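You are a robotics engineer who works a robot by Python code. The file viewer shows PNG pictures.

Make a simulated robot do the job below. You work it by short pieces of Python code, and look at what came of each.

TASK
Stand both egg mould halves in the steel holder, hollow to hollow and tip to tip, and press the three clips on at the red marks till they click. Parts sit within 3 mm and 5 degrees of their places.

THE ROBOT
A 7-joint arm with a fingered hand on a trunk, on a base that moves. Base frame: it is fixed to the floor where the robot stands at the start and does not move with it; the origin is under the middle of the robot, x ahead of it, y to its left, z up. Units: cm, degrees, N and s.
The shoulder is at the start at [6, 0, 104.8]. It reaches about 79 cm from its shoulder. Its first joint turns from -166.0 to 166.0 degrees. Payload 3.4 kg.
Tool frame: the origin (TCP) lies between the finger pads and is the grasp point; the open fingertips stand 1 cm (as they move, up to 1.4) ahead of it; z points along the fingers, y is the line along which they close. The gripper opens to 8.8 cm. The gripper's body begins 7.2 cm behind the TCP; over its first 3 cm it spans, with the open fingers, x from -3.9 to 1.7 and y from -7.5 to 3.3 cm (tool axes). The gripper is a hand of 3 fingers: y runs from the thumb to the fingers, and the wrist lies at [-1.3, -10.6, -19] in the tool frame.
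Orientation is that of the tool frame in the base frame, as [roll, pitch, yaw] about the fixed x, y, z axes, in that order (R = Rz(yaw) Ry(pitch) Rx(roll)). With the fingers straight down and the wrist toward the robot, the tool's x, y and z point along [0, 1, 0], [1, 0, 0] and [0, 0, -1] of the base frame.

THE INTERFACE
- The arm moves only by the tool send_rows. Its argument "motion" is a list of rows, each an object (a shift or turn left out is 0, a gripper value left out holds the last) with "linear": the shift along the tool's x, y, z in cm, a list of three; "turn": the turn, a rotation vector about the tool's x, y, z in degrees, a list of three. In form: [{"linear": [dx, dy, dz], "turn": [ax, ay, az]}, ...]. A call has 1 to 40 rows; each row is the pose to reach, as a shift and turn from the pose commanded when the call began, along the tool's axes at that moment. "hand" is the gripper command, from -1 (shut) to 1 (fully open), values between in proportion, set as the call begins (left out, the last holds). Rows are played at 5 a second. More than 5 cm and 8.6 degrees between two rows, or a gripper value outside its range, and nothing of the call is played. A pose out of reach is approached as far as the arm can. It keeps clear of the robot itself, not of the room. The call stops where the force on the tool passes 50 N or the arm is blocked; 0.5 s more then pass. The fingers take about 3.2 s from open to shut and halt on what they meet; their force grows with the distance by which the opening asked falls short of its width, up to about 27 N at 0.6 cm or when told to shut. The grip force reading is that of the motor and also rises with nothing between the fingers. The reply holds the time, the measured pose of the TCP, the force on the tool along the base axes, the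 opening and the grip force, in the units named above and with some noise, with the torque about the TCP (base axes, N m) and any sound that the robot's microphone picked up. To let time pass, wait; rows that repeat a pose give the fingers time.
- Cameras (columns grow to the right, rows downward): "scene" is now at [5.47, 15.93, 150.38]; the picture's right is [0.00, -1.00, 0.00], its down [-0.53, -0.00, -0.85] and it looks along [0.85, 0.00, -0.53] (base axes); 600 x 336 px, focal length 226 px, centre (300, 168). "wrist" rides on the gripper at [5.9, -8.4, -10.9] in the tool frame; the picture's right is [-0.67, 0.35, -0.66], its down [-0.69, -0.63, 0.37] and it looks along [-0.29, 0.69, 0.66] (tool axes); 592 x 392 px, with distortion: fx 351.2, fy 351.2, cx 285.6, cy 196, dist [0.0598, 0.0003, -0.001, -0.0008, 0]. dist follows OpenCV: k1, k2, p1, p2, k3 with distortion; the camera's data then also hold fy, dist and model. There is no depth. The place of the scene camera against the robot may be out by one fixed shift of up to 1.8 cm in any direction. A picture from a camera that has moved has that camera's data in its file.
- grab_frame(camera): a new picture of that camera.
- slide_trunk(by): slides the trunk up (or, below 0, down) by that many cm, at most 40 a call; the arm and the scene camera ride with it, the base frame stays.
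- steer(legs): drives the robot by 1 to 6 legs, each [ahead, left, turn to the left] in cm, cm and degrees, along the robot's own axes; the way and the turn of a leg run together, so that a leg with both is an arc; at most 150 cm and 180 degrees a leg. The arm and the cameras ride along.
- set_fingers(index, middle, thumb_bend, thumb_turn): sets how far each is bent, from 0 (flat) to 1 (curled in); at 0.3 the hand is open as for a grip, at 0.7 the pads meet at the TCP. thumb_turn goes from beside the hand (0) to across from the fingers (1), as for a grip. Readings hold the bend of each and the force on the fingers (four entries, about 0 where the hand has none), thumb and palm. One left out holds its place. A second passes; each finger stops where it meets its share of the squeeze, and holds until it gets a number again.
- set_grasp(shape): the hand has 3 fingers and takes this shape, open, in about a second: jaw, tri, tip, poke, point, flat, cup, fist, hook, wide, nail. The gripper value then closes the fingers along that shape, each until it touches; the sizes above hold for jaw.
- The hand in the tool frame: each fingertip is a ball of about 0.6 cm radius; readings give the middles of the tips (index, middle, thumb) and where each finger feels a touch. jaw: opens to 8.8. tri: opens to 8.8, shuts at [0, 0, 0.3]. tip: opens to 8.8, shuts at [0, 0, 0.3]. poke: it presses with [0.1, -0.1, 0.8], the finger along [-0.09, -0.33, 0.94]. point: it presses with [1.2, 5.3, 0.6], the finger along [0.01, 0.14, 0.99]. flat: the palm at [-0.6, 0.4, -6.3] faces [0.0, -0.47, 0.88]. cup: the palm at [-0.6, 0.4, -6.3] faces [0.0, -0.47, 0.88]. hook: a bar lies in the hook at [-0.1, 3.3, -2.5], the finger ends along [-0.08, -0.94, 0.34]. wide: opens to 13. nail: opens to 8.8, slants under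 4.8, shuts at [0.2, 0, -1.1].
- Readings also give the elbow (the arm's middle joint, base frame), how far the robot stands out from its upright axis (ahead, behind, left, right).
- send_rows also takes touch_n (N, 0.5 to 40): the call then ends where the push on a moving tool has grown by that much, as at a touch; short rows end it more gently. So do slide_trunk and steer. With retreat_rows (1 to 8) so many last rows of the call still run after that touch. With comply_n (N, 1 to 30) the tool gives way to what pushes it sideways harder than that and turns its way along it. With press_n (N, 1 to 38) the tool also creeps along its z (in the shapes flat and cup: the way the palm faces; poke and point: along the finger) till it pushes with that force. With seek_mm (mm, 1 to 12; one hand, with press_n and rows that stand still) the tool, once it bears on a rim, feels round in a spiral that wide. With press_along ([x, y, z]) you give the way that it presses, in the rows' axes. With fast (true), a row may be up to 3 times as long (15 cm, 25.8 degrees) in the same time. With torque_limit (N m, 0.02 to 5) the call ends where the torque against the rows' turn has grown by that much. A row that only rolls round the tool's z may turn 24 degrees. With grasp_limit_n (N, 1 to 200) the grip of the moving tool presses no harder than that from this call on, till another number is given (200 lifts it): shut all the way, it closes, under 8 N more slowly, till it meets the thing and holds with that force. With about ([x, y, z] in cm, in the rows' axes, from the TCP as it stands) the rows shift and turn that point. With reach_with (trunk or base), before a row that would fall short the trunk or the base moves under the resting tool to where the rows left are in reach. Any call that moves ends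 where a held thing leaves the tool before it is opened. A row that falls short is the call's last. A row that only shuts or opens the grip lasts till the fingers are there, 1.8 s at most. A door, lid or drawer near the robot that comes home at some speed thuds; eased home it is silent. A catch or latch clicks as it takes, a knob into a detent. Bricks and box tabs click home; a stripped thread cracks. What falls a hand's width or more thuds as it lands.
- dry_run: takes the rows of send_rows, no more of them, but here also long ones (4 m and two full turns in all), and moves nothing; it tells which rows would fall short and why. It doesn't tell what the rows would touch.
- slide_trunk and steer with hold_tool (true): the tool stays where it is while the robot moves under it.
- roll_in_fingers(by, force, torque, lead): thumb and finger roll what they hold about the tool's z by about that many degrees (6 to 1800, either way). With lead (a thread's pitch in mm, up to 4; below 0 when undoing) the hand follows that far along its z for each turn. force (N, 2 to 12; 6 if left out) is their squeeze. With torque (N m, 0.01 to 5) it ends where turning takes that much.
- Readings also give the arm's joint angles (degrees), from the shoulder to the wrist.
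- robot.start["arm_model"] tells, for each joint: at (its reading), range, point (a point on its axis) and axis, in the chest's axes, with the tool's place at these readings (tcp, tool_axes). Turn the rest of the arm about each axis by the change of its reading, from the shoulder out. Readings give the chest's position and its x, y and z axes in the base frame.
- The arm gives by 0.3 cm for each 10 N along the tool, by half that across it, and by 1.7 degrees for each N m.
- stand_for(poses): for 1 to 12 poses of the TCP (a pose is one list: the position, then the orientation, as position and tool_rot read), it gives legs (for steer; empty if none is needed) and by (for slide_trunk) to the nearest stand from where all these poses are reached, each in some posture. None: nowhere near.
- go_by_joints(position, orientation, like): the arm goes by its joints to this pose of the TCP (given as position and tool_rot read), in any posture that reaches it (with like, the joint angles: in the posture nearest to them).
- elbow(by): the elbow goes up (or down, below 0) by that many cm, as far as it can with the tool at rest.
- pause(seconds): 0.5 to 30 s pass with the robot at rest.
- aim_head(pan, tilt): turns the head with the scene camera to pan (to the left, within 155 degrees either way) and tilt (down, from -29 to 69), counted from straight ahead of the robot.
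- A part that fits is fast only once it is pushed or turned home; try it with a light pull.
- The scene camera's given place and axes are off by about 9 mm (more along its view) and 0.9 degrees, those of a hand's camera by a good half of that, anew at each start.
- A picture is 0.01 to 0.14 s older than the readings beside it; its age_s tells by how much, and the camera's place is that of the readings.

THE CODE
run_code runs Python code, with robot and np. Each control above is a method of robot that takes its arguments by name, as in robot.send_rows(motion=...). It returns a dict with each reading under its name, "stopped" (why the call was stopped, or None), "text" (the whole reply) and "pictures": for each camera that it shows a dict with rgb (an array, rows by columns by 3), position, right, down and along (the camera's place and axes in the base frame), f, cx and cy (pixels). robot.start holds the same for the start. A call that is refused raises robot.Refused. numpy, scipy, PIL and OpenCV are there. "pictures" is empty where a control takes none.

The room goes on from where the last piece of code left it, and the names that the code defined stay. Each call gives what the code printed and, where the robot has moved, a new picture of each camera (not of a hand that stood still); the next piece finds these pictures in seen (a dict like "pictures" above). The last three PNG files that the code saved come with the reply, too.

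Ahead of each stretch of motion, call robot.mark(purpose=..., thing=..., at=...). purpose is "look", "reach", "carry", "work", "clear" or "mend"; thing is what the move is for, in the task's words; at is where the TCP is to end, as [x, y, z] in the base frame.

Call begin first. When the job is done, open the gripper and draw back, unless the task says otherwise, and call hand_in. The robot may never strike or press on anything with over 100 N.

Request:
begin()

```text
The code runs in /workdir/runs/start0.
clock: 0.0
position: [41.21, -4.54, 115.85]
tool_rot: [180.0, 0.0, 90.0]
ft_force: [0.1, -0.5, -0.1]
wrist_torque: [0.0, 0.04, 0.03]
grip_width: 8.76
grip_force: 0.0
shape: jaw
bend: [0.3, 0.3, 0.3, 0.97]
finger forces: [0.0, 0.0, 0.0, 0.0, 0.1, 0.0]
fingertips: [[0.51, 4.91, 0.24], [-0.93, 5.14, 0.28], [-0.01, -4.99, 0.1]]
joint angles: [6.1, -19.8, -5.4, 107.9, 6.3, 55.6, -13.6]
elbow: [0.31, 0.22, 130.19]
trunk travel left (down, up): [-52.1, 6.9]
robot x, y, heading: [0.13, 0.09, -0.0]
stands out: [47.6, 24.5, 23.7, 23.6]
chest position: [-0.13, -0.0, 104.7]
chest axes: [[1.0, 0.0, 0.0007], [0.0, 1.0, -0.0005], [-0.0007, 0.0005, 1.0]]
head pan, tilt: [0.3, 31.9]
at 0 s; pictures: scene, wrist
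```

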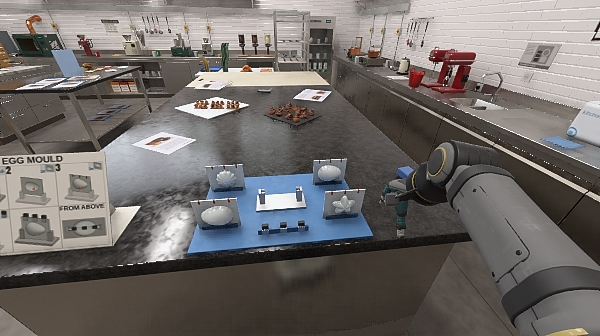

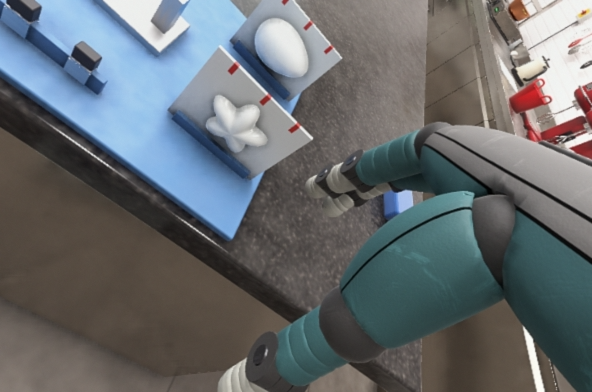

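```python
from PIL import Image
import cv2, json
s=robot.start
print({k:v for k,v in s.items() if k not in('pictures','text')})
for k,p in s['pictures'].items():
    print(k,{a:b for a,b in p.items() if a!='rgb'})
def crop(p,box,sc,name):
    im=p['rgb'] if isinstance(p,dict) else p
    x0,y0,x1,y1=box
    Image.fromarray(np.clip(im[y0:y1,x0:x1],0,255).astype(np.uint8)).resize((int((x1-x0)*sc),int((y1-y0)*sc)),Image.BICUBIC).save(name)
crop(s['pictures']['scene'],(180,140,400,270),6,'a.png')
crop(s['pictures']['scene'],(0,140,150,270),7,'b.png')
crop(s['pictures']['wrist'],(0,0,400,260),3,'c.png')
```

```text
{'stopped': None, 'clock': 0.0, 'position': [41.21, -4.54, 115.85], 'tool_rot': [180.0, 0.0, 90.0], 'ft_force': [0.1, -0.5, -0.1], 'wrist_torque': [0.0, 0.04, 0.03], 'grip_width': 8.76, 'grip_force': 0.0, 'shape': 'jaw', 'bend': [0.3, 0.3, 0.3, 0.97], 'finger forces': [0.0, 0.0, 0.0, 0.0, 0.1, 0.0], 'fingertips': [[0.51, 4.91, 0.24], [-0.93, 5.14, 0.28], [-0.01, -4.99, 0.1]], 'joint angles': [6.1, -19.8, -5.4, 107.9, 6.3, 55.6, -13.6], 'elbow': [0.31, 0.22, 130.19], 'trunk travel left (down, up)': [-52.1, 6.9], 'robot x, y, heading': [0.13, 0.09, -0.0], 'stands out': [47.6, 24.5, 23.7, 23.6], 'chest position': [-0.13, -0.0, 104.7], 'chest axes': [[1.0, 0.0, 0.0007], [0.0, 1.0, -0.0005], [-0.0007, 0.0005, 1.0]], 'head pan, tilt': [0.3, 31.9], 'arm_model': {'at': [6.06, -19.8, -5.36, 107.88, 6.3, 55.62, -13.56], 'range': [[-164.0, 164.0], [-84.0, 118.0], [-147.0, 147.0], [2.0, 147.0], [-164.0, 164.0], [-115.0, 115.0], [-172.0, 172.0]], 'point': [[6.06, -0.04, -15.32], [6.07, -0.05, 0.03], [3.44, 0.23, 7.38], [0.47, 0.21, 25.69], [10.1, -1.8, 29.42], [30.81, -5.88, 30.08], [35.02, -5.88, 24.49]], 'axis': [[-0.0007, 0.0005, -1.0], [0.1055, 0.9944, 0.0004], [-0.3362, 0.0353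, 0.9411], [0.1925, 0.9808, 0.032], [0.9806, -0.1934, 0.0312], [0.1873, 0.9721, 0.1415], [0.6013, 0.0004, -0.799]], 'slides': [False, False, False, False, False, False, False], 'tcp': [41.39, -4.61, 11.09], 'tool_axes': [[0.0, 1.0, 0.0005], [1.0, 0.0, -0.0006], [-0.0006, 0.0005, -1.0]]}}
scene {'position': array([  5.47,  15.93, 150.38]), 'right': array([ 4.8e-03, -1.0e+00,  5.0e-04]), 'down': array([-0.5279, -0.0029, -0.8493]), 'along': array([ 0.8493,  0.0038, -0.5279]), 'f': 226.4, 'cx': 300.0, 'cy': 168.0, 'age_s': 0.02}
wrist {'position': array([ 32.82,   1.46, 126.75]), 'right': array([ 0.3477, -0.6694,  0.6565]), 'down': array([-0.6298, -0.6855, -0.3653]), 'along': array([ 0.6946, -0.2864, -0.6599]), 'f': 351.2, 'cx': 285.6, 'cy': 196.0, 'fy': 351.2, 'dist': array([ 0.0598,  0.0003, -0.001 , -0.0008,  0.    ]), 'model': 'radial', 'age_s': 0.032}
at 0 s; pictures: a.png, b.png, c.png
```

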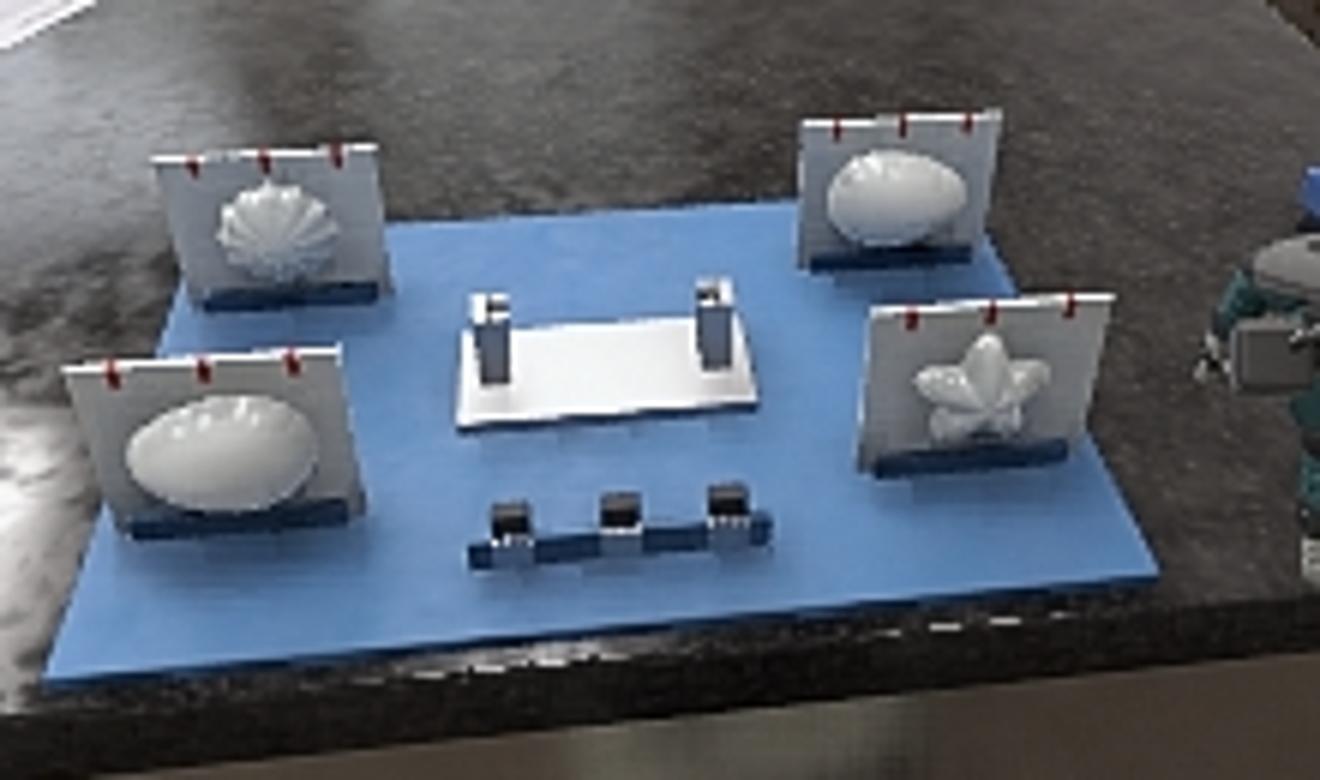

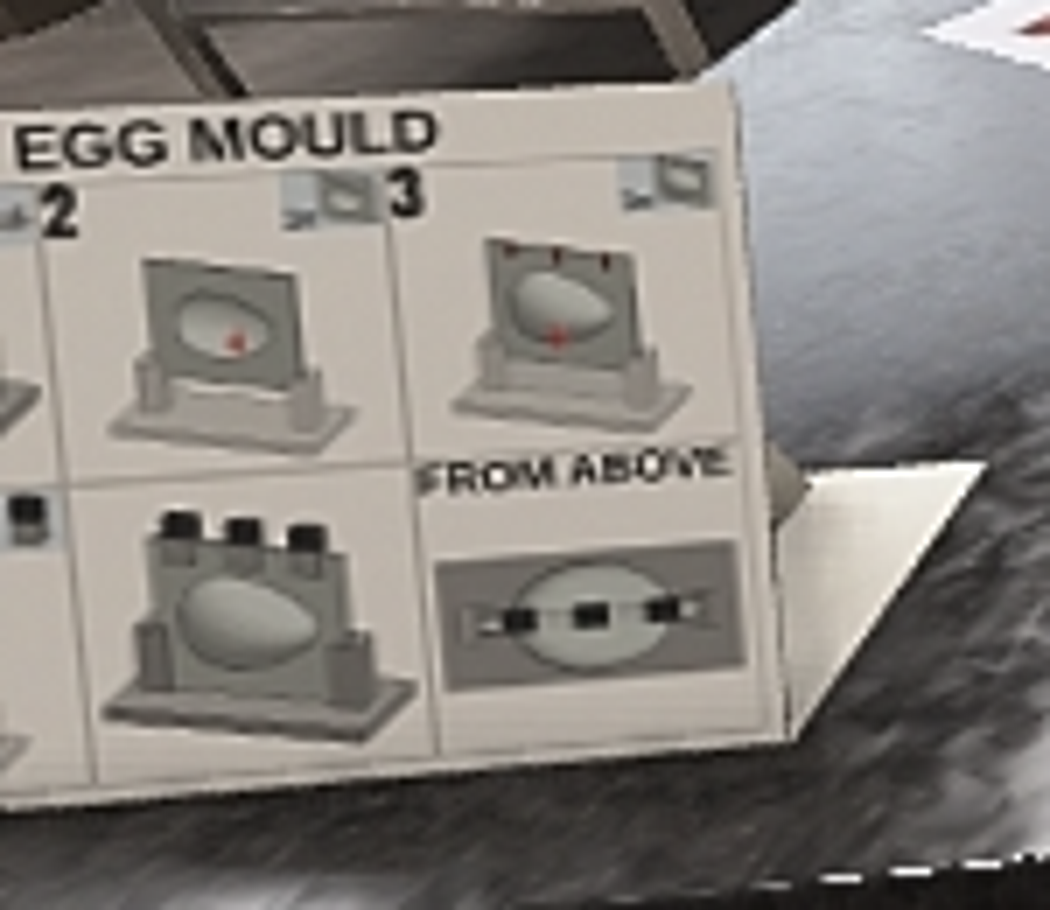

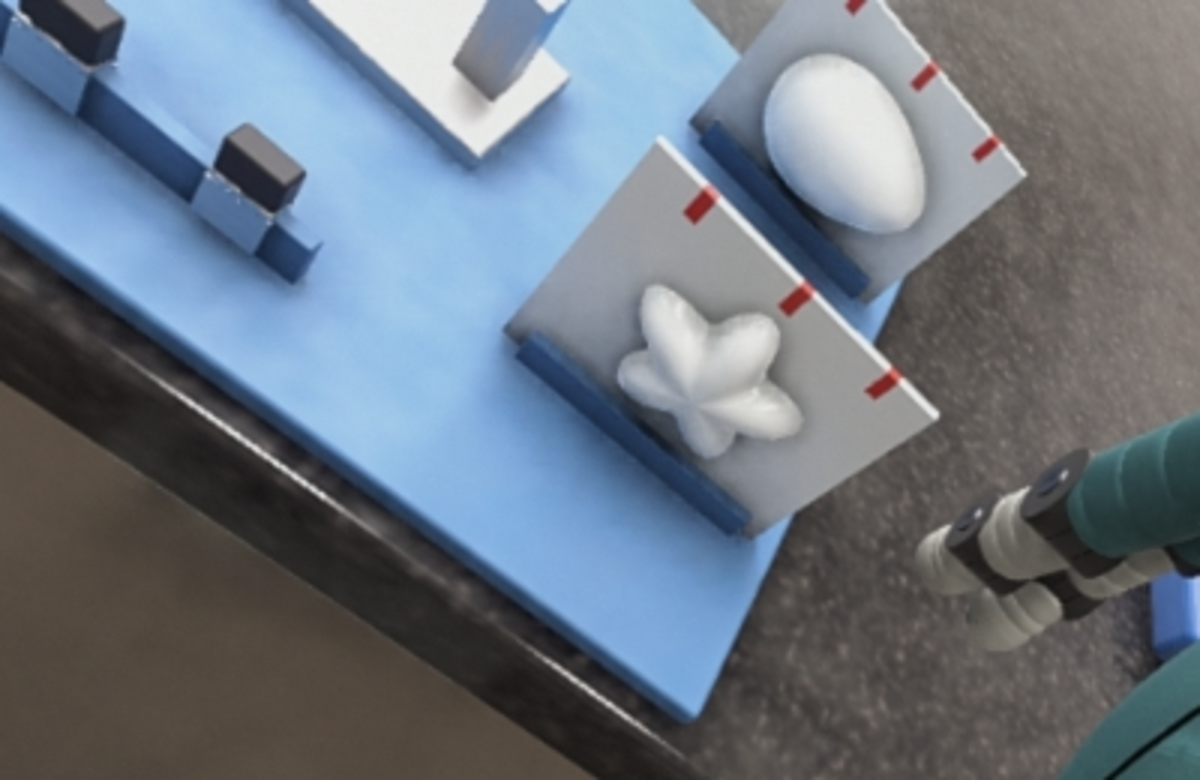

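```python
from scipy.spatial.transform import Rotation as Rot, Slerp
from scipy.optimize import least_squares
def ray(p,u,v):
    if 'dist' in p:
        K=np.array([[p['f'],0,p['cx']],[0,p.get('fy',p['f']),p['cy']],[0,0,1]])
        x,y=cv2.undistortPoints(np.array([[[u,v]]],float),K,np.array(p['dist'],float))[0,0]
    else: x,y=(u-p['cx'])/p['f'],(v-p['cy'])/p['f']
    d=np.array(p['along'])+x*np.array(p['right'])+y*np.array(p['down'])
    return np.array(p['position'],float),d/np.linalg.norm(d)
def proj(p,P):
    P=np.atleast_2d(np.array(P,float))-p['position']
    z=P@p['along'];x=P@p['right']/z;y=P@p['down']/z
    if 'dist' in p:
        k1,k2,p1,p2,k3=p['dist'];r2=x*x+y*y;f=1+k1*r2+k2*r2**2+k3*r2**3
        x,y=x*f+2*p1*x*y+p2*(r2+2*x*x),y*f+p1*(r2+2*y*y)+2*p2*x*y
    return np.c_[p['f']*x+p['cx'],p.get('fy',p['f'])*y+p['cy']]
def atz(p,u,v,z):
    o,d=ray(p,u,v);return o+d*(z-o[2])/d[2]
def tri(obs):
    A=np.zeros((3,3));b=np.zeros(3);R=[]
    for p,u,v in obs:
        o,d=ray(p,u,v);M=np.eye(3)-np.outer(d,d);A+=M;b+=M@o;R.append((o,M))
    X=np.linalg.solve(A,b);return X,[round(float(np.linalg.norm(M@(X-o))),2) for o,M in R]
def avg(cam,n=8):
    ps=[robot.grab_frame(camera=cam)['pictures'][cam] for i in range(n)]
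    p=dict(ps[-1]);p['rgb']=np.mean([q['rgb'].astype(float) for q in ps],0)
    for k in('position','right','down','along'): p[k]=np.mean([q[k] for q in ps],0)
    return p
np.set_printoptions(precision=2,suppress=True,linewidth=160)
S0=avg('scene');W0=avg('wrist')
def a(x,y): return (180+x/6,140+y/6)
def c(x,y): return (x/3,y/3)
for n,A,C in [('star TL',(872,308),(660,138)),('star TR',(1115,296),(938,415)),('egg TR',(1001,112),(1026,175)),('mat FR',(1157,573),(693,715)),('holder FR',(757,402),(478,157)),('star BL',(858,470),(503,330)),('clip3 top',(728,490),(265,155))]:
    print(n,*tri([(S0,*a(*A)),(W0,*c(*C))]))
robot.mark(purpose='look',thing='instruction card',at=s['position'])
r=robot.aim_head(pan=45,tilt=30)
SC=avg('scene')
crop(SC,(0,0,600,336),2,'a.png')
crop(SC,(200,100,380,230),7,'b.png')
```

```text
star TL [71.45  6.92 99.52] [0.16, 0.16]
star TR [ 76.89 -10.13  96.79] [0.72, 0.72]
egg TR [95.96 -5.87 99.86] [0.95, 0.95]
mat FR [ 59.78 -10.11  88.81] [0.98, 0.98]
holder FR [77.54 13.66 86.34] [0.01, 0.01]
star BL [71.78  6.92 85.11] [0.28, 0.28]
clip3 top [63.36 15.67 91.81] [0.2, 0.2]
at 2 s; pictures: scene, wrist, a.png, b.png
```

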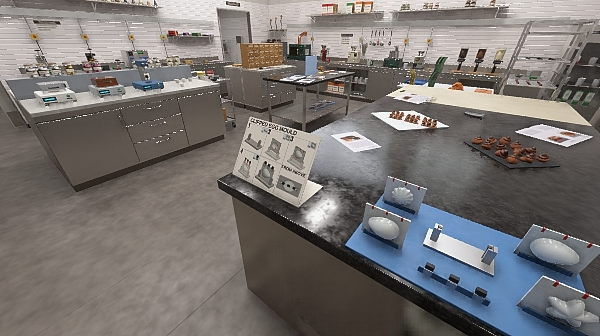

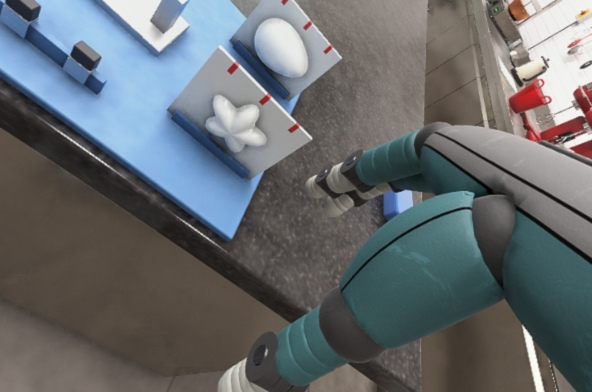

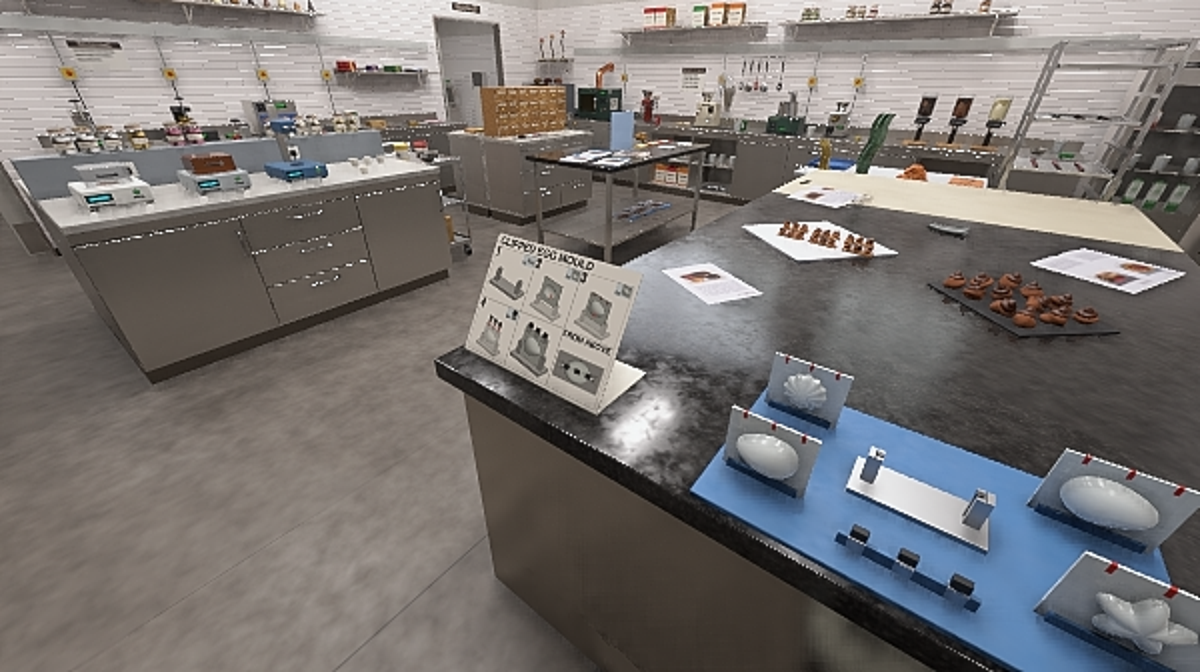

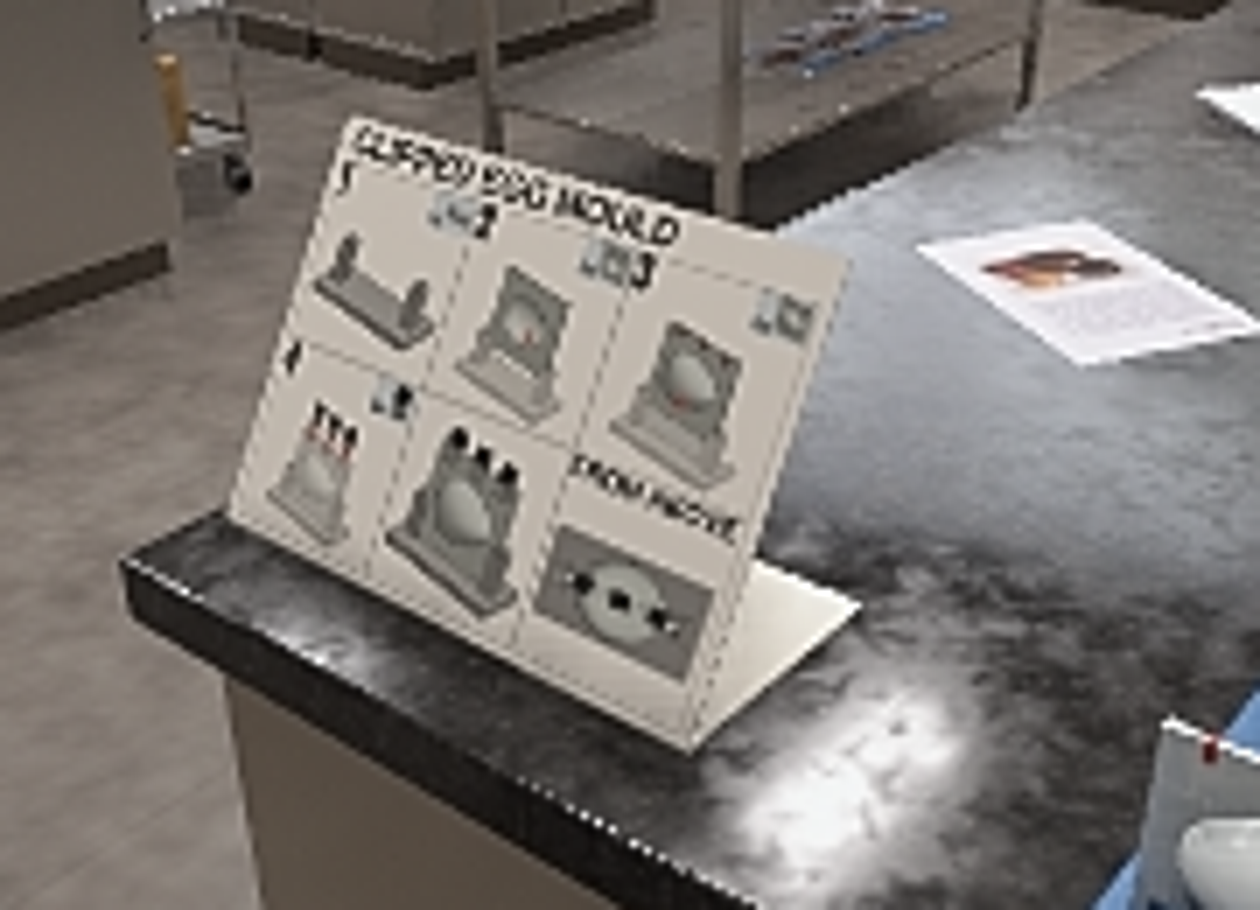

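```python
for zm in (86,88,90):
    print('zm',zm)
    for n,A,h in [('matFL',(47,680),0),('matFR',(1157,573),0),('holder FL',(457,425),.8),('holder FR',(757,402),.8),('eggL BL',(116,527),0),('eggL BR',(365,507),0),('eggR BL',(800,267),0),('eggR BR',(983,252),0),('rail L',(470,570),0),('rail R',(772,545),0),('edge L',(0,715),-.8),('edge R',(1300,595),-.8)]:
        print(n,atz(S0,*a(*A),zm+h))
    for h in (9,10,11,12):
        print(h,atz(S0,*a(63,370),zm+h),atz(S0,*a(341,349),zm+h))
AM=s['arm_model']
Q0=np.array(AM['at']);PT=np.array(AM['point']);AX=np.array(AM['axis']);RG=np.array(AM['range'])
T0=np.array(AM['tcp']);R0=np.array(AM['tool_axes']).T
def fk(q,full=False):
    R=np.eye(3);t=np.zeros(3);pts=[]
    for i in range(7):
        pts.append(R@PT[i]+t)
        Ri=Rot.from_rotvec(AX[i]/np.linalg.norm(AX[i])*np.radians(q[i]-Q0[i])).as_matrix()
        t=R@(PT[i]-Ri@PT[i])+t;R=R@Ri
    return (R@T0+t,R@R0,np.array(pts)) if full else (R@T0+t,R@R0)
print(fk(np.zeros(7),True))
```

```text
zm 86
matFL [54.65 53.74 86.  ]
matFR [ 62.64 -10.35  86.  ]
holder FL [74.57 34.1  86.8 ]
holder FR [77.   13.67 86.8 ]
eggL BL [66.01 54.23 86.  ]
eggL BR [67.79 38.93 86.  ]
eggR BL [94.01  9.89 86.  ]
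eggR BR [96.17 -5.15 86.  ]
rail L [62.65 31.38 86.  ]
rail R [64.74 12.96 86.  ]
edge L [52.97 55.83 85.2 ]
edge R [ 61.69 -18.85  85.2 ]
9 [70.5  57.14 95.  ] [72.63 40.32 95.  ]
10 [69.33 56.4  96.  ] [71.42 39.88 96.  ]
11 [68.15 55.65 97.  ] [70.21 39.44 97.  ]
12 [66.98 54.91 98.  ] [68.99 39.   98.  ]
zm 88
matFL [53.12 52.56 88.  ]
matFR [60.86 -9.53 88.  ]
holder FL [72.4  33.53 88.8 ]
holder FR [74.75 13.74 88.8 ]
eggL BL [64.13 53.04 88.  ]
eggL BR [65.85 38.22 88.  ]
eggR BL [91.26 10.08 88.  ]
eggR BR [93.35 -4.49 88.  ]
rail L [60.88 30.9  88.  ]
rail R [62.9  13.05 88.  ]
edge L [51.52 54.61 87.2 ]
edge R [ 59.96 -17.79  87.2 ]
9 [68.15 55.65 97.  ] [70.21 39.44 97.  ]
10 [66.98 54.91 98.  ] [68.99 39.   98.  ]
11 [65.8  54.17 99.  ] [67.78 38.56 99.  ]
12 [ 64.63  53.42 100.  ] [ 66.57  38.12 100.  ]
zm 90
matFL [51.59 51.39 90.  ]
matFR [59.08 -8.72 90.  ]
holder FL [70.22 32.96 90.8 ]
holder FR [72.5  13.81 90.8 ]
eggL BL [62.25 51.85 90.  ]
eggL BR [63.92 37.51 90.  ]
eggR BL [88.51 10.27 90.  ]
eggR BR [90.54 -3.84 90.  ]
rail L [59.1  30.42 90.  ]
rail R [61.06 13.14 90.  ]
edge L [50.06 53.38 89.2 ]
edge R [ 58.24 -16.72  89.2 ]
9 [65.8  54.17 99.  ] [67.78 38.56 99.  ]
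10 [ 64.63  53.42 100.  ] [ 66.57  38.12 100.  ]
11 [ 63.45  52.68 101.  ] [ 65.36  37.68 101.  ]
12 [ 62.28  51.93 102.  ] [ 64.14  37.24 102.  ]
(array([ 9.1 ,  1.18, 78.67]), array([[-0. , -0.8,  0.6],
       [ 1. , -0. , -0. ],
       [ 0. ,  0.6,  0.8]]), array([[  6.06,  -0.04, -15.32],
       [  6.07,  -0.05,   0.03],
       [  6.07,  -0.05,   7.84],
       [  9.51,  -0.06,  26.07],
       [  6.1 ,  -0.07,  36.02],
       [  6.11,  -0.07,  57.14],
       [  6.12,  -0.08,  64.14]]))
at 2 s; pictures: none, as the robot has not moved
```

```python
def Rz(d): return Rot.from_euler('z',d,degrees=True).as_matrix()
def Rt(yaw): return Rot.from_euler('xyz',[180,0,yaw],degrees=True).as_matrix()
def ik(P,R,q0,w=0.02):
    def f(q):
        p,r=fk(q)
        return np.r_[p-P,np.degrees(Rot.from_matrix(r@R.T).as_rotvec())*.5,w*.1*(q-q0)]
    o=least_squares(f,np.clip(q0,RG[:,0]+.1,RG[:,1]-.1),bounds=(RG[:,0],RG[:,1]),max_nfev=60)
    return o.x,np.linalg.norm(o.fun[:6])
keys={'eggL':([70.4,37.4,98.5],270,[-27,40,0,60,0,100,-150]),'eggLup':([70.4,37.4,104],270,[-27,40,0,60,0,100,-150]),'eggLup2':([70.4,37.4,108],270,[-27,40,0,60,0,100,-150]),'hold':([79.8,14.4,99],90,Q0),'eggR':([92,-8.5,98.5],90,Q0),'eggRup':([92,-8.5,106],90,Q0),'clip':([64.7,14.2,91.5],90,Q0)}
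for bu,bv,cz in [(29,14,110),(29,18,110),(27,16,110)]:
    print(bu,bv,cz)
    for n,(P,y,q0) in keys.items():
        q,e=ik(np.array(P)-[bu,bv,cz],Rt(y),np.array(q0,float));print('  ',n,q.round(0),round(e,2))
poses=[list(Rz(7)@np.array(P))+[180,0,(y+7+180)%360-180] for P,y,_ in keys.values()]
print(robot.stand_for(poses=poses)['text'])
print(robot.stand_for(poses=poses[:2]+poses[3:6])['text'])
print(robot.stand_for(poses=poses[3:])['text'])
```

```text
29 14 110
   eggL [ -25.   49.    6.   61.   13.  103. -150.] 0.0
   eggLup [ -25.   46.    7.   56.   14.  111. -148.] 0.0
   eggLup2 [ -13.   47.   33.   51.    0.  115. -137.] 0.3
   hold [ -2.  10.  -3. 119.   6.  14.  -6.] 0.0
   eggR [ 30.  48.   5.  62.  20.  38. -40.] 0.0
   eggRup [ 28.  45.   2.  53.  19.  50. -35.] 0.0
   clip [  4.   1.   1. 147. -56.  -2.  53.] 3.46
29 18 110
   eggL [ -21.   44.    5.   69.   12.  101. -156.] 0.0
   eggLup [ -21.   40.    5.   65.   13.  109. -154.] 0.0
   eggLup2 [ -21.   39.    5.   59.   13.  115. -151.] 0.0
   hold [ 10.  11.   2. 118.  18.  15. -24.] 0.0
   eggR [ 33.  54.   5.  51.  20.  44. -42.] 0.0
   eggRup [ 32.  53.   3.  40.  19.  56. -37.] 0.0
   clip [   4.    2.  -11.  147.   98.   10. -111.] 2.95
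27 16 110
   eggL [ -22.   51.    6.   57.   12.  105. -153.] 0.0
   eggLup [ -22.   49.    6.   51.   13.  114. -150.] 0.0
   eggLup2 [ -11.   47.   31.   51.    0.  115. -141.] 1.08
   hold [  4.  14.  -1. 114.  11.  15. -14.] 0.0
   eggR [ 30.  57.   4.  46.  19.  45. -38.] 0.0
   eggRup [ 29.  57.   2.  33.  17.  58. -33.] 0.01
   clip [ -14.    3.  -23.  147.  126.    7. -132.] 1.67
legs: None
by: None
legs: None
by: None
legs: [[30.0, 0.0, 0.0]]
by: 0.0
at 2 s; pictures: scene, wrist
```

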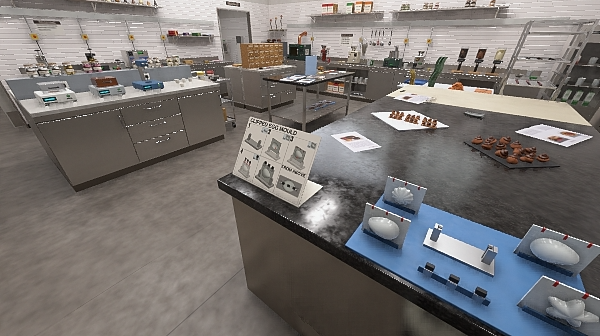

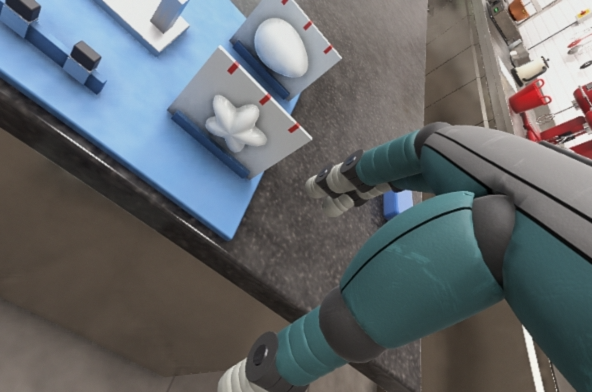

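```python
CP=np.array(s['position']);CR=Rt(90)
def rows_for(poses,P0=None,R_0=None):
    P0=CP if P0 is None else P0;R_0=CR if R_0 is None else R_0
    out=[];prev=np.zeros(3)
    for P,R in poses:
        rv=np.degrees(Rot.from_matrix(R_0.T@R).as_rotvec())
        n=np.linalg.norm(rv)
        if n>1e-6:
            alt=rv*(n-360)/n
            if np.linalg.norm(alt-prev)<np.linalg.norm(rv-prev): rv=alt
        prev=rv
        out.append({'linear':[float(x) for x in R_0.T@(np.array(P)-P0)],'turn':[float(x) for x in rv]})
    return out
print(robot.stand_for(poses=poses[:1])['text'])
print(robot.stand_for(poses=poses[:2])['text'])
for off in ([29,18,6],[29,24,6]):
    off=np.array(off)
    path=[([72,20,112],130),([70,33,108],200),([70.4,37.4,104],270),([70.4,37.4,98.5],270),([70.4,37.4,104],270),([72,28,107],200),([79.8,14.4,106],90),([79.8,14.4,99],90),([79.8,14.4,104],90),([92,-8.5,104],90),([92,-8.5,98.5],90),([92,-8.5,106],90)]
    r=robot.dry_run(motion=rows_for([(np.array(P)-off,Rt(y)) for P,y in path]))
    print(r['text'])
```

```text
legs: [[22.5, 45.0, 0.0]]
by: 0.0
legs: [[22.5, 52.5, 0.0]]
by: 0.0
every row is in reach
fingertips at the last pose, as now bent (base frame): [[68.0, -26.0, 99.8], [68.1, -27.4, 99.7], [58.1, -26.5, 99.9]]
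would fall short: row 10, 11, 12 (row 10: the arm is stretched; short by 1.5 cm and 0.0 degrees; no clear posture reaches the last pose from here; it does with the base 10.0 cm ahead and 0.0 to the left; it does with the tool turned by [0.0, -30.0, 0.0] degrees about the base axes; with reach_with the robot looks for a place from which the rows are in reach)
fingertips at the last pose, as now bent (base frame): [[68.0, -32.0, 99.8], [68.1, -33.4, 99.7], [58.1, -32.5, 99.9]]
at 2 s; pictures: scene, wrist
```

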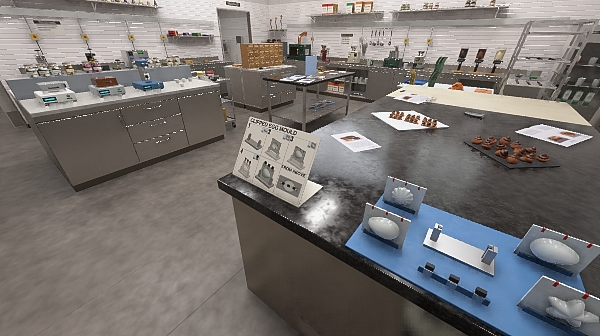

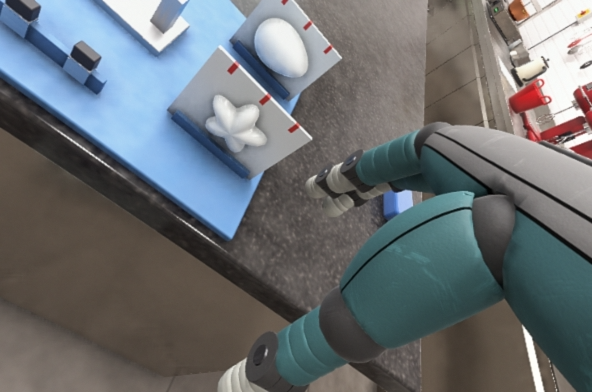

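```python
A=atz(SC,495/2,578/2,0);B=atz(S0,405,331,0)
print(A,B,Rz(-7)@A,Rz(-7)@B)
crop(SC,(200,160,330,336),5,'a.png')
crop(S0,(370,210,500,336),6,'b.png')
crop(W0,(0,0,592,392),2,'c.png')
for z in (85,87,89):
    print(z,Rz(-7)@atz(W0,0,100,z),Rz(-7)@atz(W0,290,308,z),Rz(-7)@atz(S0,*a(0,715),z),Rz(-7)@atz(S0,*a(1300,595),z))
    print('  mat',Rz(-7)@atz(W0,0,70,z+1),Rz(-7)@atz(W0,231,237,z+1),Rz(-7)@atz(S0,*a(47,680),z+1),Rz(-7)@atz(S0,*a(1157,573),z+1))
```

```text
[ 42.84 115.84   0.  ] [ 67.71 -45.07   0.  ] [ 56.64 109.76   0.  ] [ 61.71 -52.98   0.  ]
85 [57.37 10.64 85.  ] [ 56.3  -33.52  85.  ] [59.54 49.06 85.  ] [ 59.09 -26.36  85.  ]
  mat [59.75 12.55 86.  ] [ 59.66 -19.25  86.  ] [60.79 46.68 86.  ] [ 60.91 -17.9   86.  ]
87 [56.19 10.01 87.  ] [ 55.18 -32.03  87.  ] [57.95 48.02 87.  ] [ 57.51 -25.09  87.  ]
  mat [58.42 11.81 88.  ] [ 58.34 -18.43  88.  ] [59.13 45.7  88.  ] [ 59.25 -16.88  88.  ]
89 [55.01  9.38 89.  ] [ 54.05 -30.55  89.  ] [56.35 46.99 89.  ] [ 55.93 -23.82  89.  ]
  mat [57.1  11.07 90.  ] [ 57.02 -17.61  90.  ] [57.47 44.72 90.  ] [ 57.58 -15.85  90.  ]
at 2 s; pictures: a.png, b.png, c.png
```

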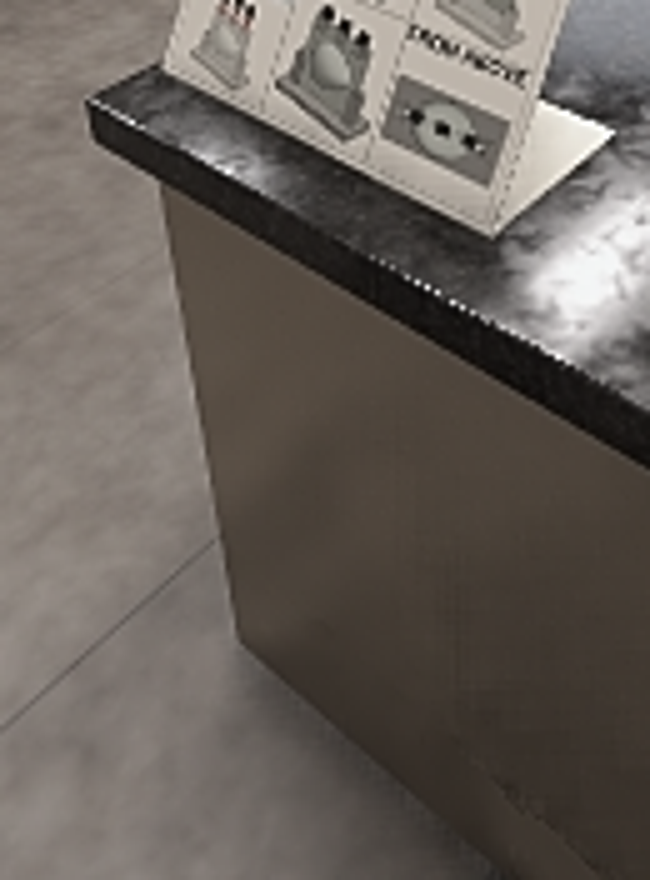

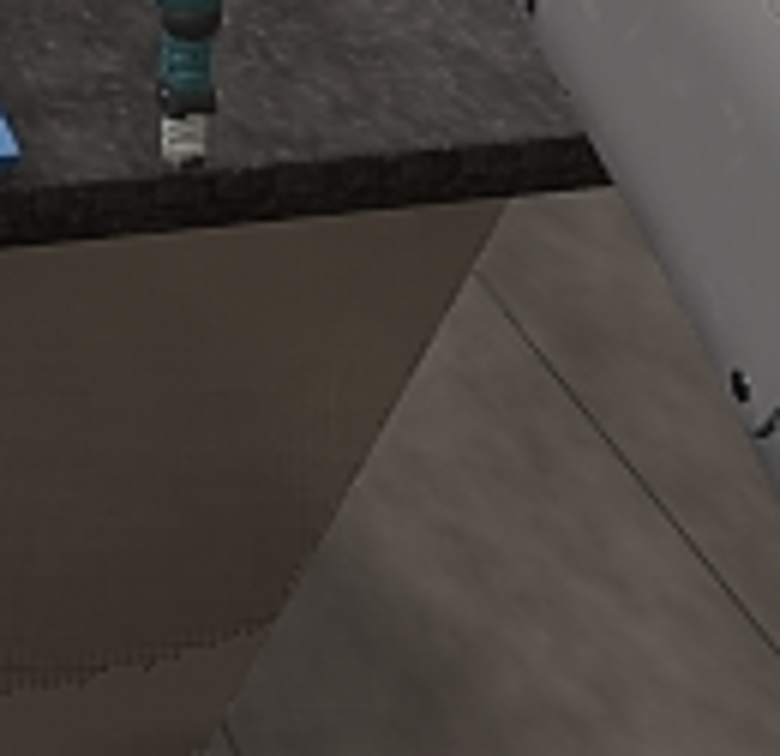

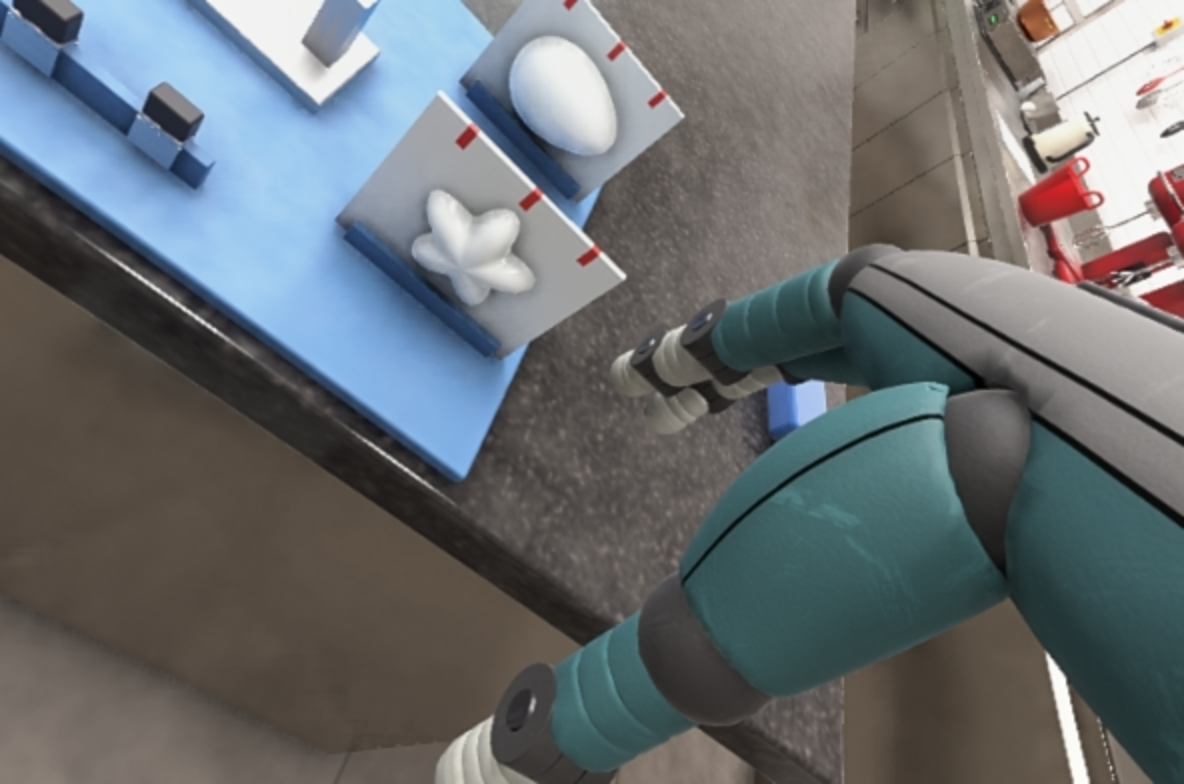

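```python
def show(r):
    print({k:r[k] for k in('stopped','clock','position','tool_rot','ft_force','wrist_torque','grip_width','grip_force','finger forces','fingertips','joint angles','robot x, y, heading','chest position') if k in r})
    known={'stopped','clock','position','tool_rot','ft_force','wrist_torque','grip_width','grip_force','finger forces','fingertips','joint angles','robot x, y, heading','chest position','text','pictures','shape','bend','elbow','trunk travel left (down, up)','stands out','chest axes','head pan, tilt'}
    ex={k:v for k,v in r.items() if k not in known}
    if ex: print(ex)
robot.mark(purpose='reach',thing='left egg mould half',at=[67,21.5,121.5])
robot.aim_head(pan=-12,tilt=42)
r=robot.steer(legs=[[26.85,19.7,7]]);show(r)
S1=avg('scene');W1=avg('wrist');r1=r
r=robot.slide_trunk(by=5.5);show(r)
S2=avg('scene');W2=avg('wrist');r2=r
crop(S1,(130,130,430,320),5,'a.png')
crop(W1,(0,0,592,392),2,'b.png')
```

```text
{'stopped': None, 'clock': 5.6, 'position': [66.81, 21.96, 115.86], 'tool_rot': [179.9, 0.2, 97.1], 'ft_force': [0.0, -0.1, -0.1], 'wrist_torque': [-0.02, -0.02, 0.03], 'grip_width': 8.77, 'grip_force': 0.0, 'finger forces': [0.0, 0.1, 0.0, 0.0, 0.0, 0.0], 'fingertips': [[0.51, 4.91, 0.24], [-0.93, 5.14, 0.28], [-0.01, -4.99, 0.1]], 'joint angles': [6.1, -19.8, -5.3, 107.9, 6.3, 55.6, -13.5], 'robot x, y, heading': [25.19, 21.22, 7.2], 'chest position': [25.17, 21.45, 104.72]}
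{'stopped': None, 'clock': 6.8, 'position': [66.82, 21.97, 121.32], 'tool_rot': [179.9, 0.2, 97.1], 'ft_force': [0.8, 0.3, -0.9], 'wrist_torque': [0.0, -0.03, 0.02], 'grip_width': 8.77, 'grip_force': 0.1, 'finger forces': [0.0, 0.0, 0.0, 0.0, 0.0, 0.1], 'fingertips': [[0.51, 4.91, 0.24], [-0.93, 5.14, 0.28], [-0.01, -4.99, 0.1]], 'joint angles': [6.1, -19.8, -5.3, 108.0, 6.3, 55.4, -13.5], 'robot x, y, heading': [25.18, 21.21, 7.2], 'chest position': [25.03, 21.49, 110.38]}
at 7 s; pictures: scene, wrist, a.png, b.png
```

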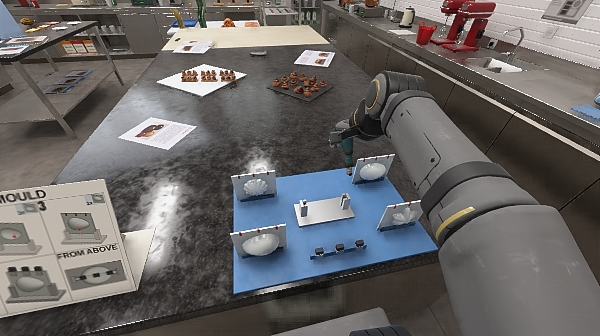

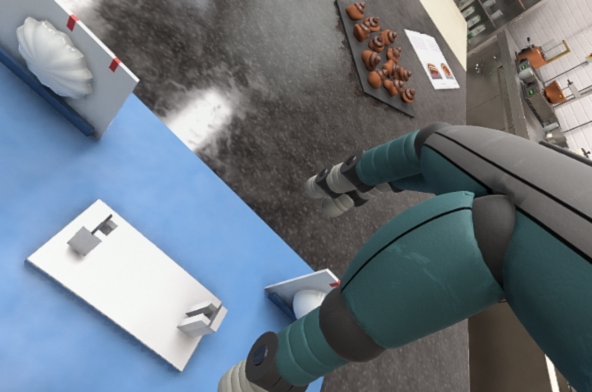

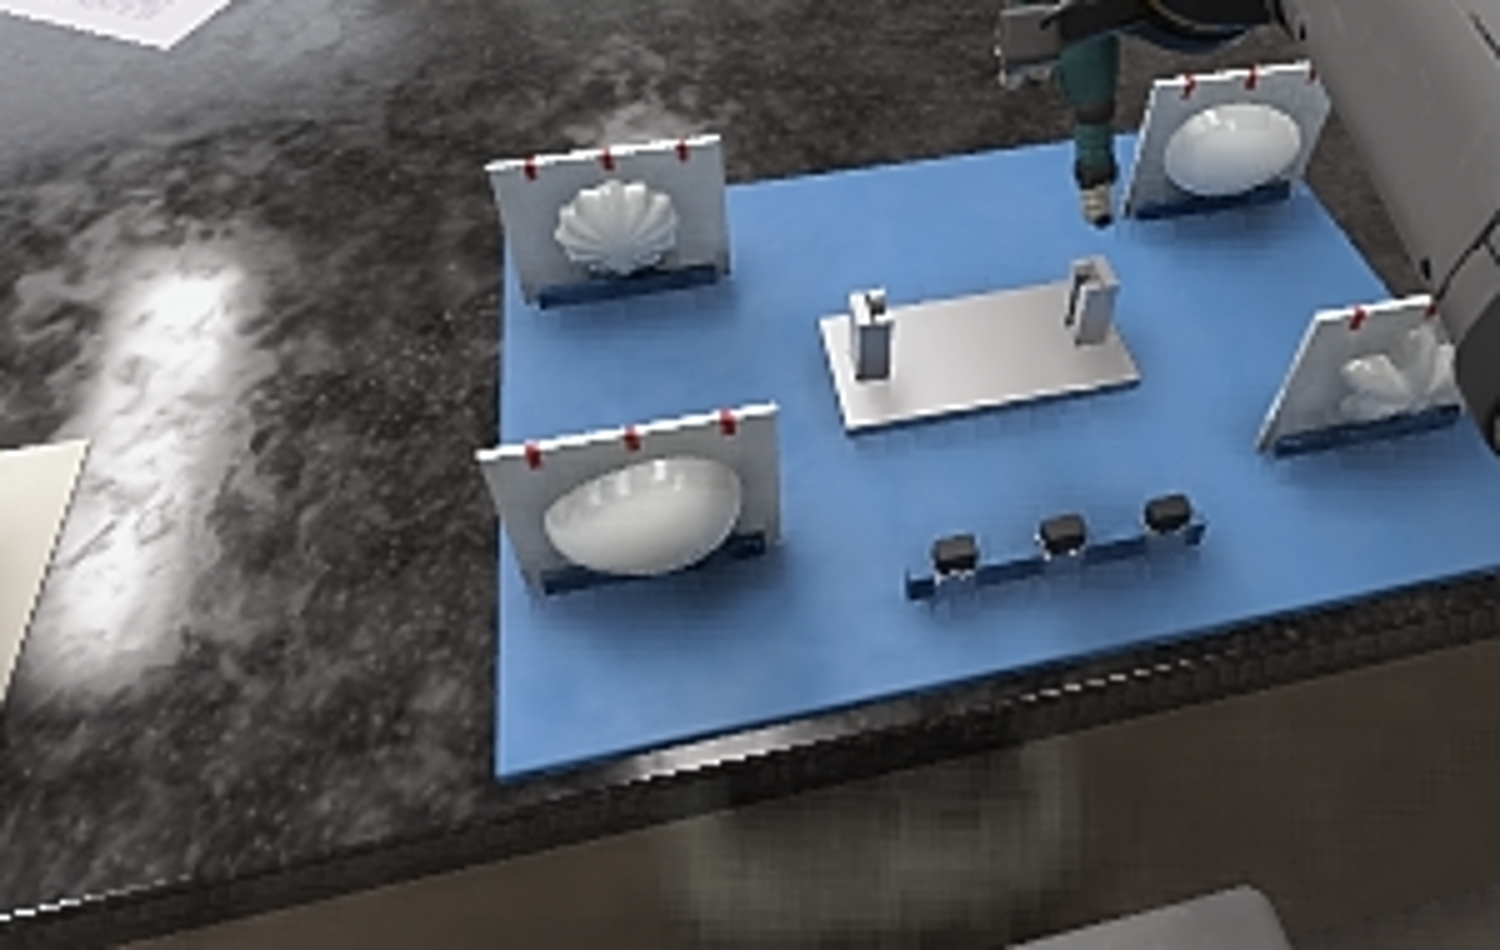

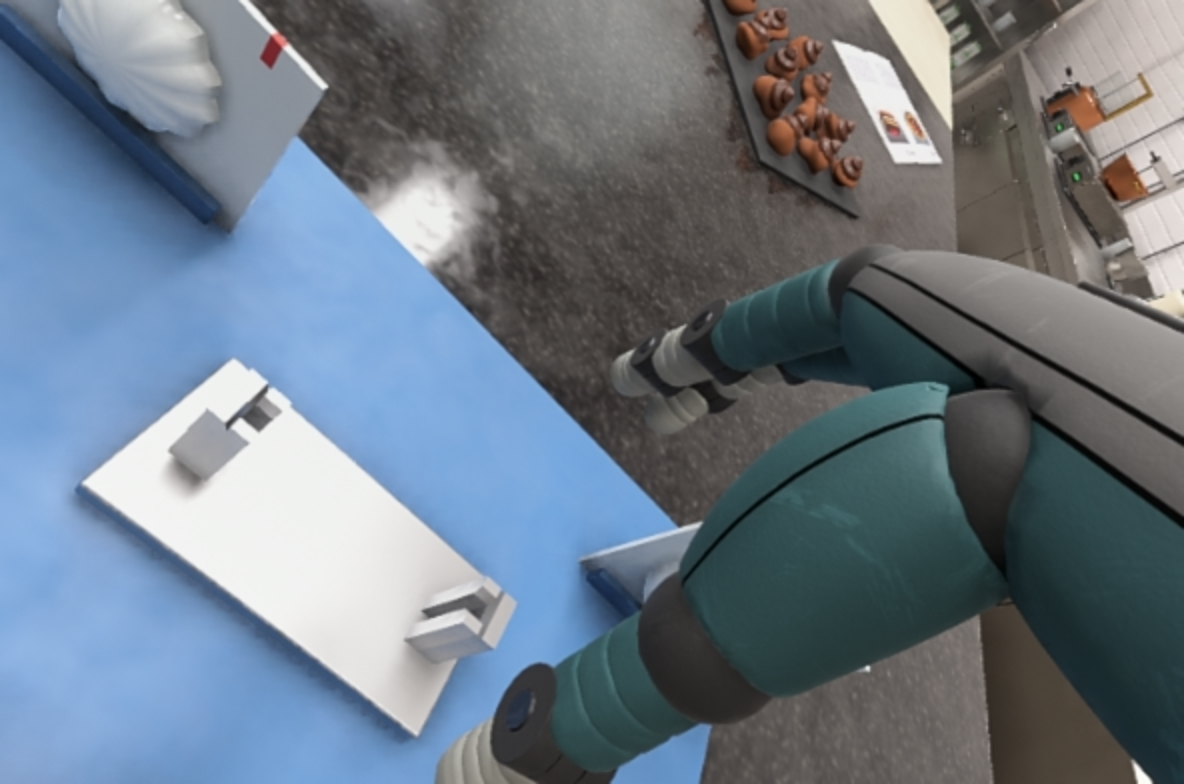

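```python
def state(n=8):
    rs=[robot.grab_frame(camera='wrist') for i in range(n)]
    return rs
rs=state(4)
for r in rs: print({k:v for k,v in r.items() if k in('position','tool_rot','clock')},r['pictures']['wrist']['position'],np.array(r['pictures']['wrist']['along'])*100)
crop(W1,(30,170,270,380),5,'a.png')
crop(W1,(70,170,160,250),12,'b.png')
crop(W1,(185,270,275,350),12,'c.png')
```

```text
{} [ 57.75  26.77 132.18] [ 72.5  -19.85 -65.95]
{} [ 57.75  26.77 132.18] [ 72.5  -19.85 -65.95]
{} [ 57.75  26.77 132.18] [ 72.5  -19.85 -65.95]
{} [ 57.75  26.77 132.18] [ 72.5  -19.85 -65.95]
at 7 s; pictures: a.png, b.png, c.png
```

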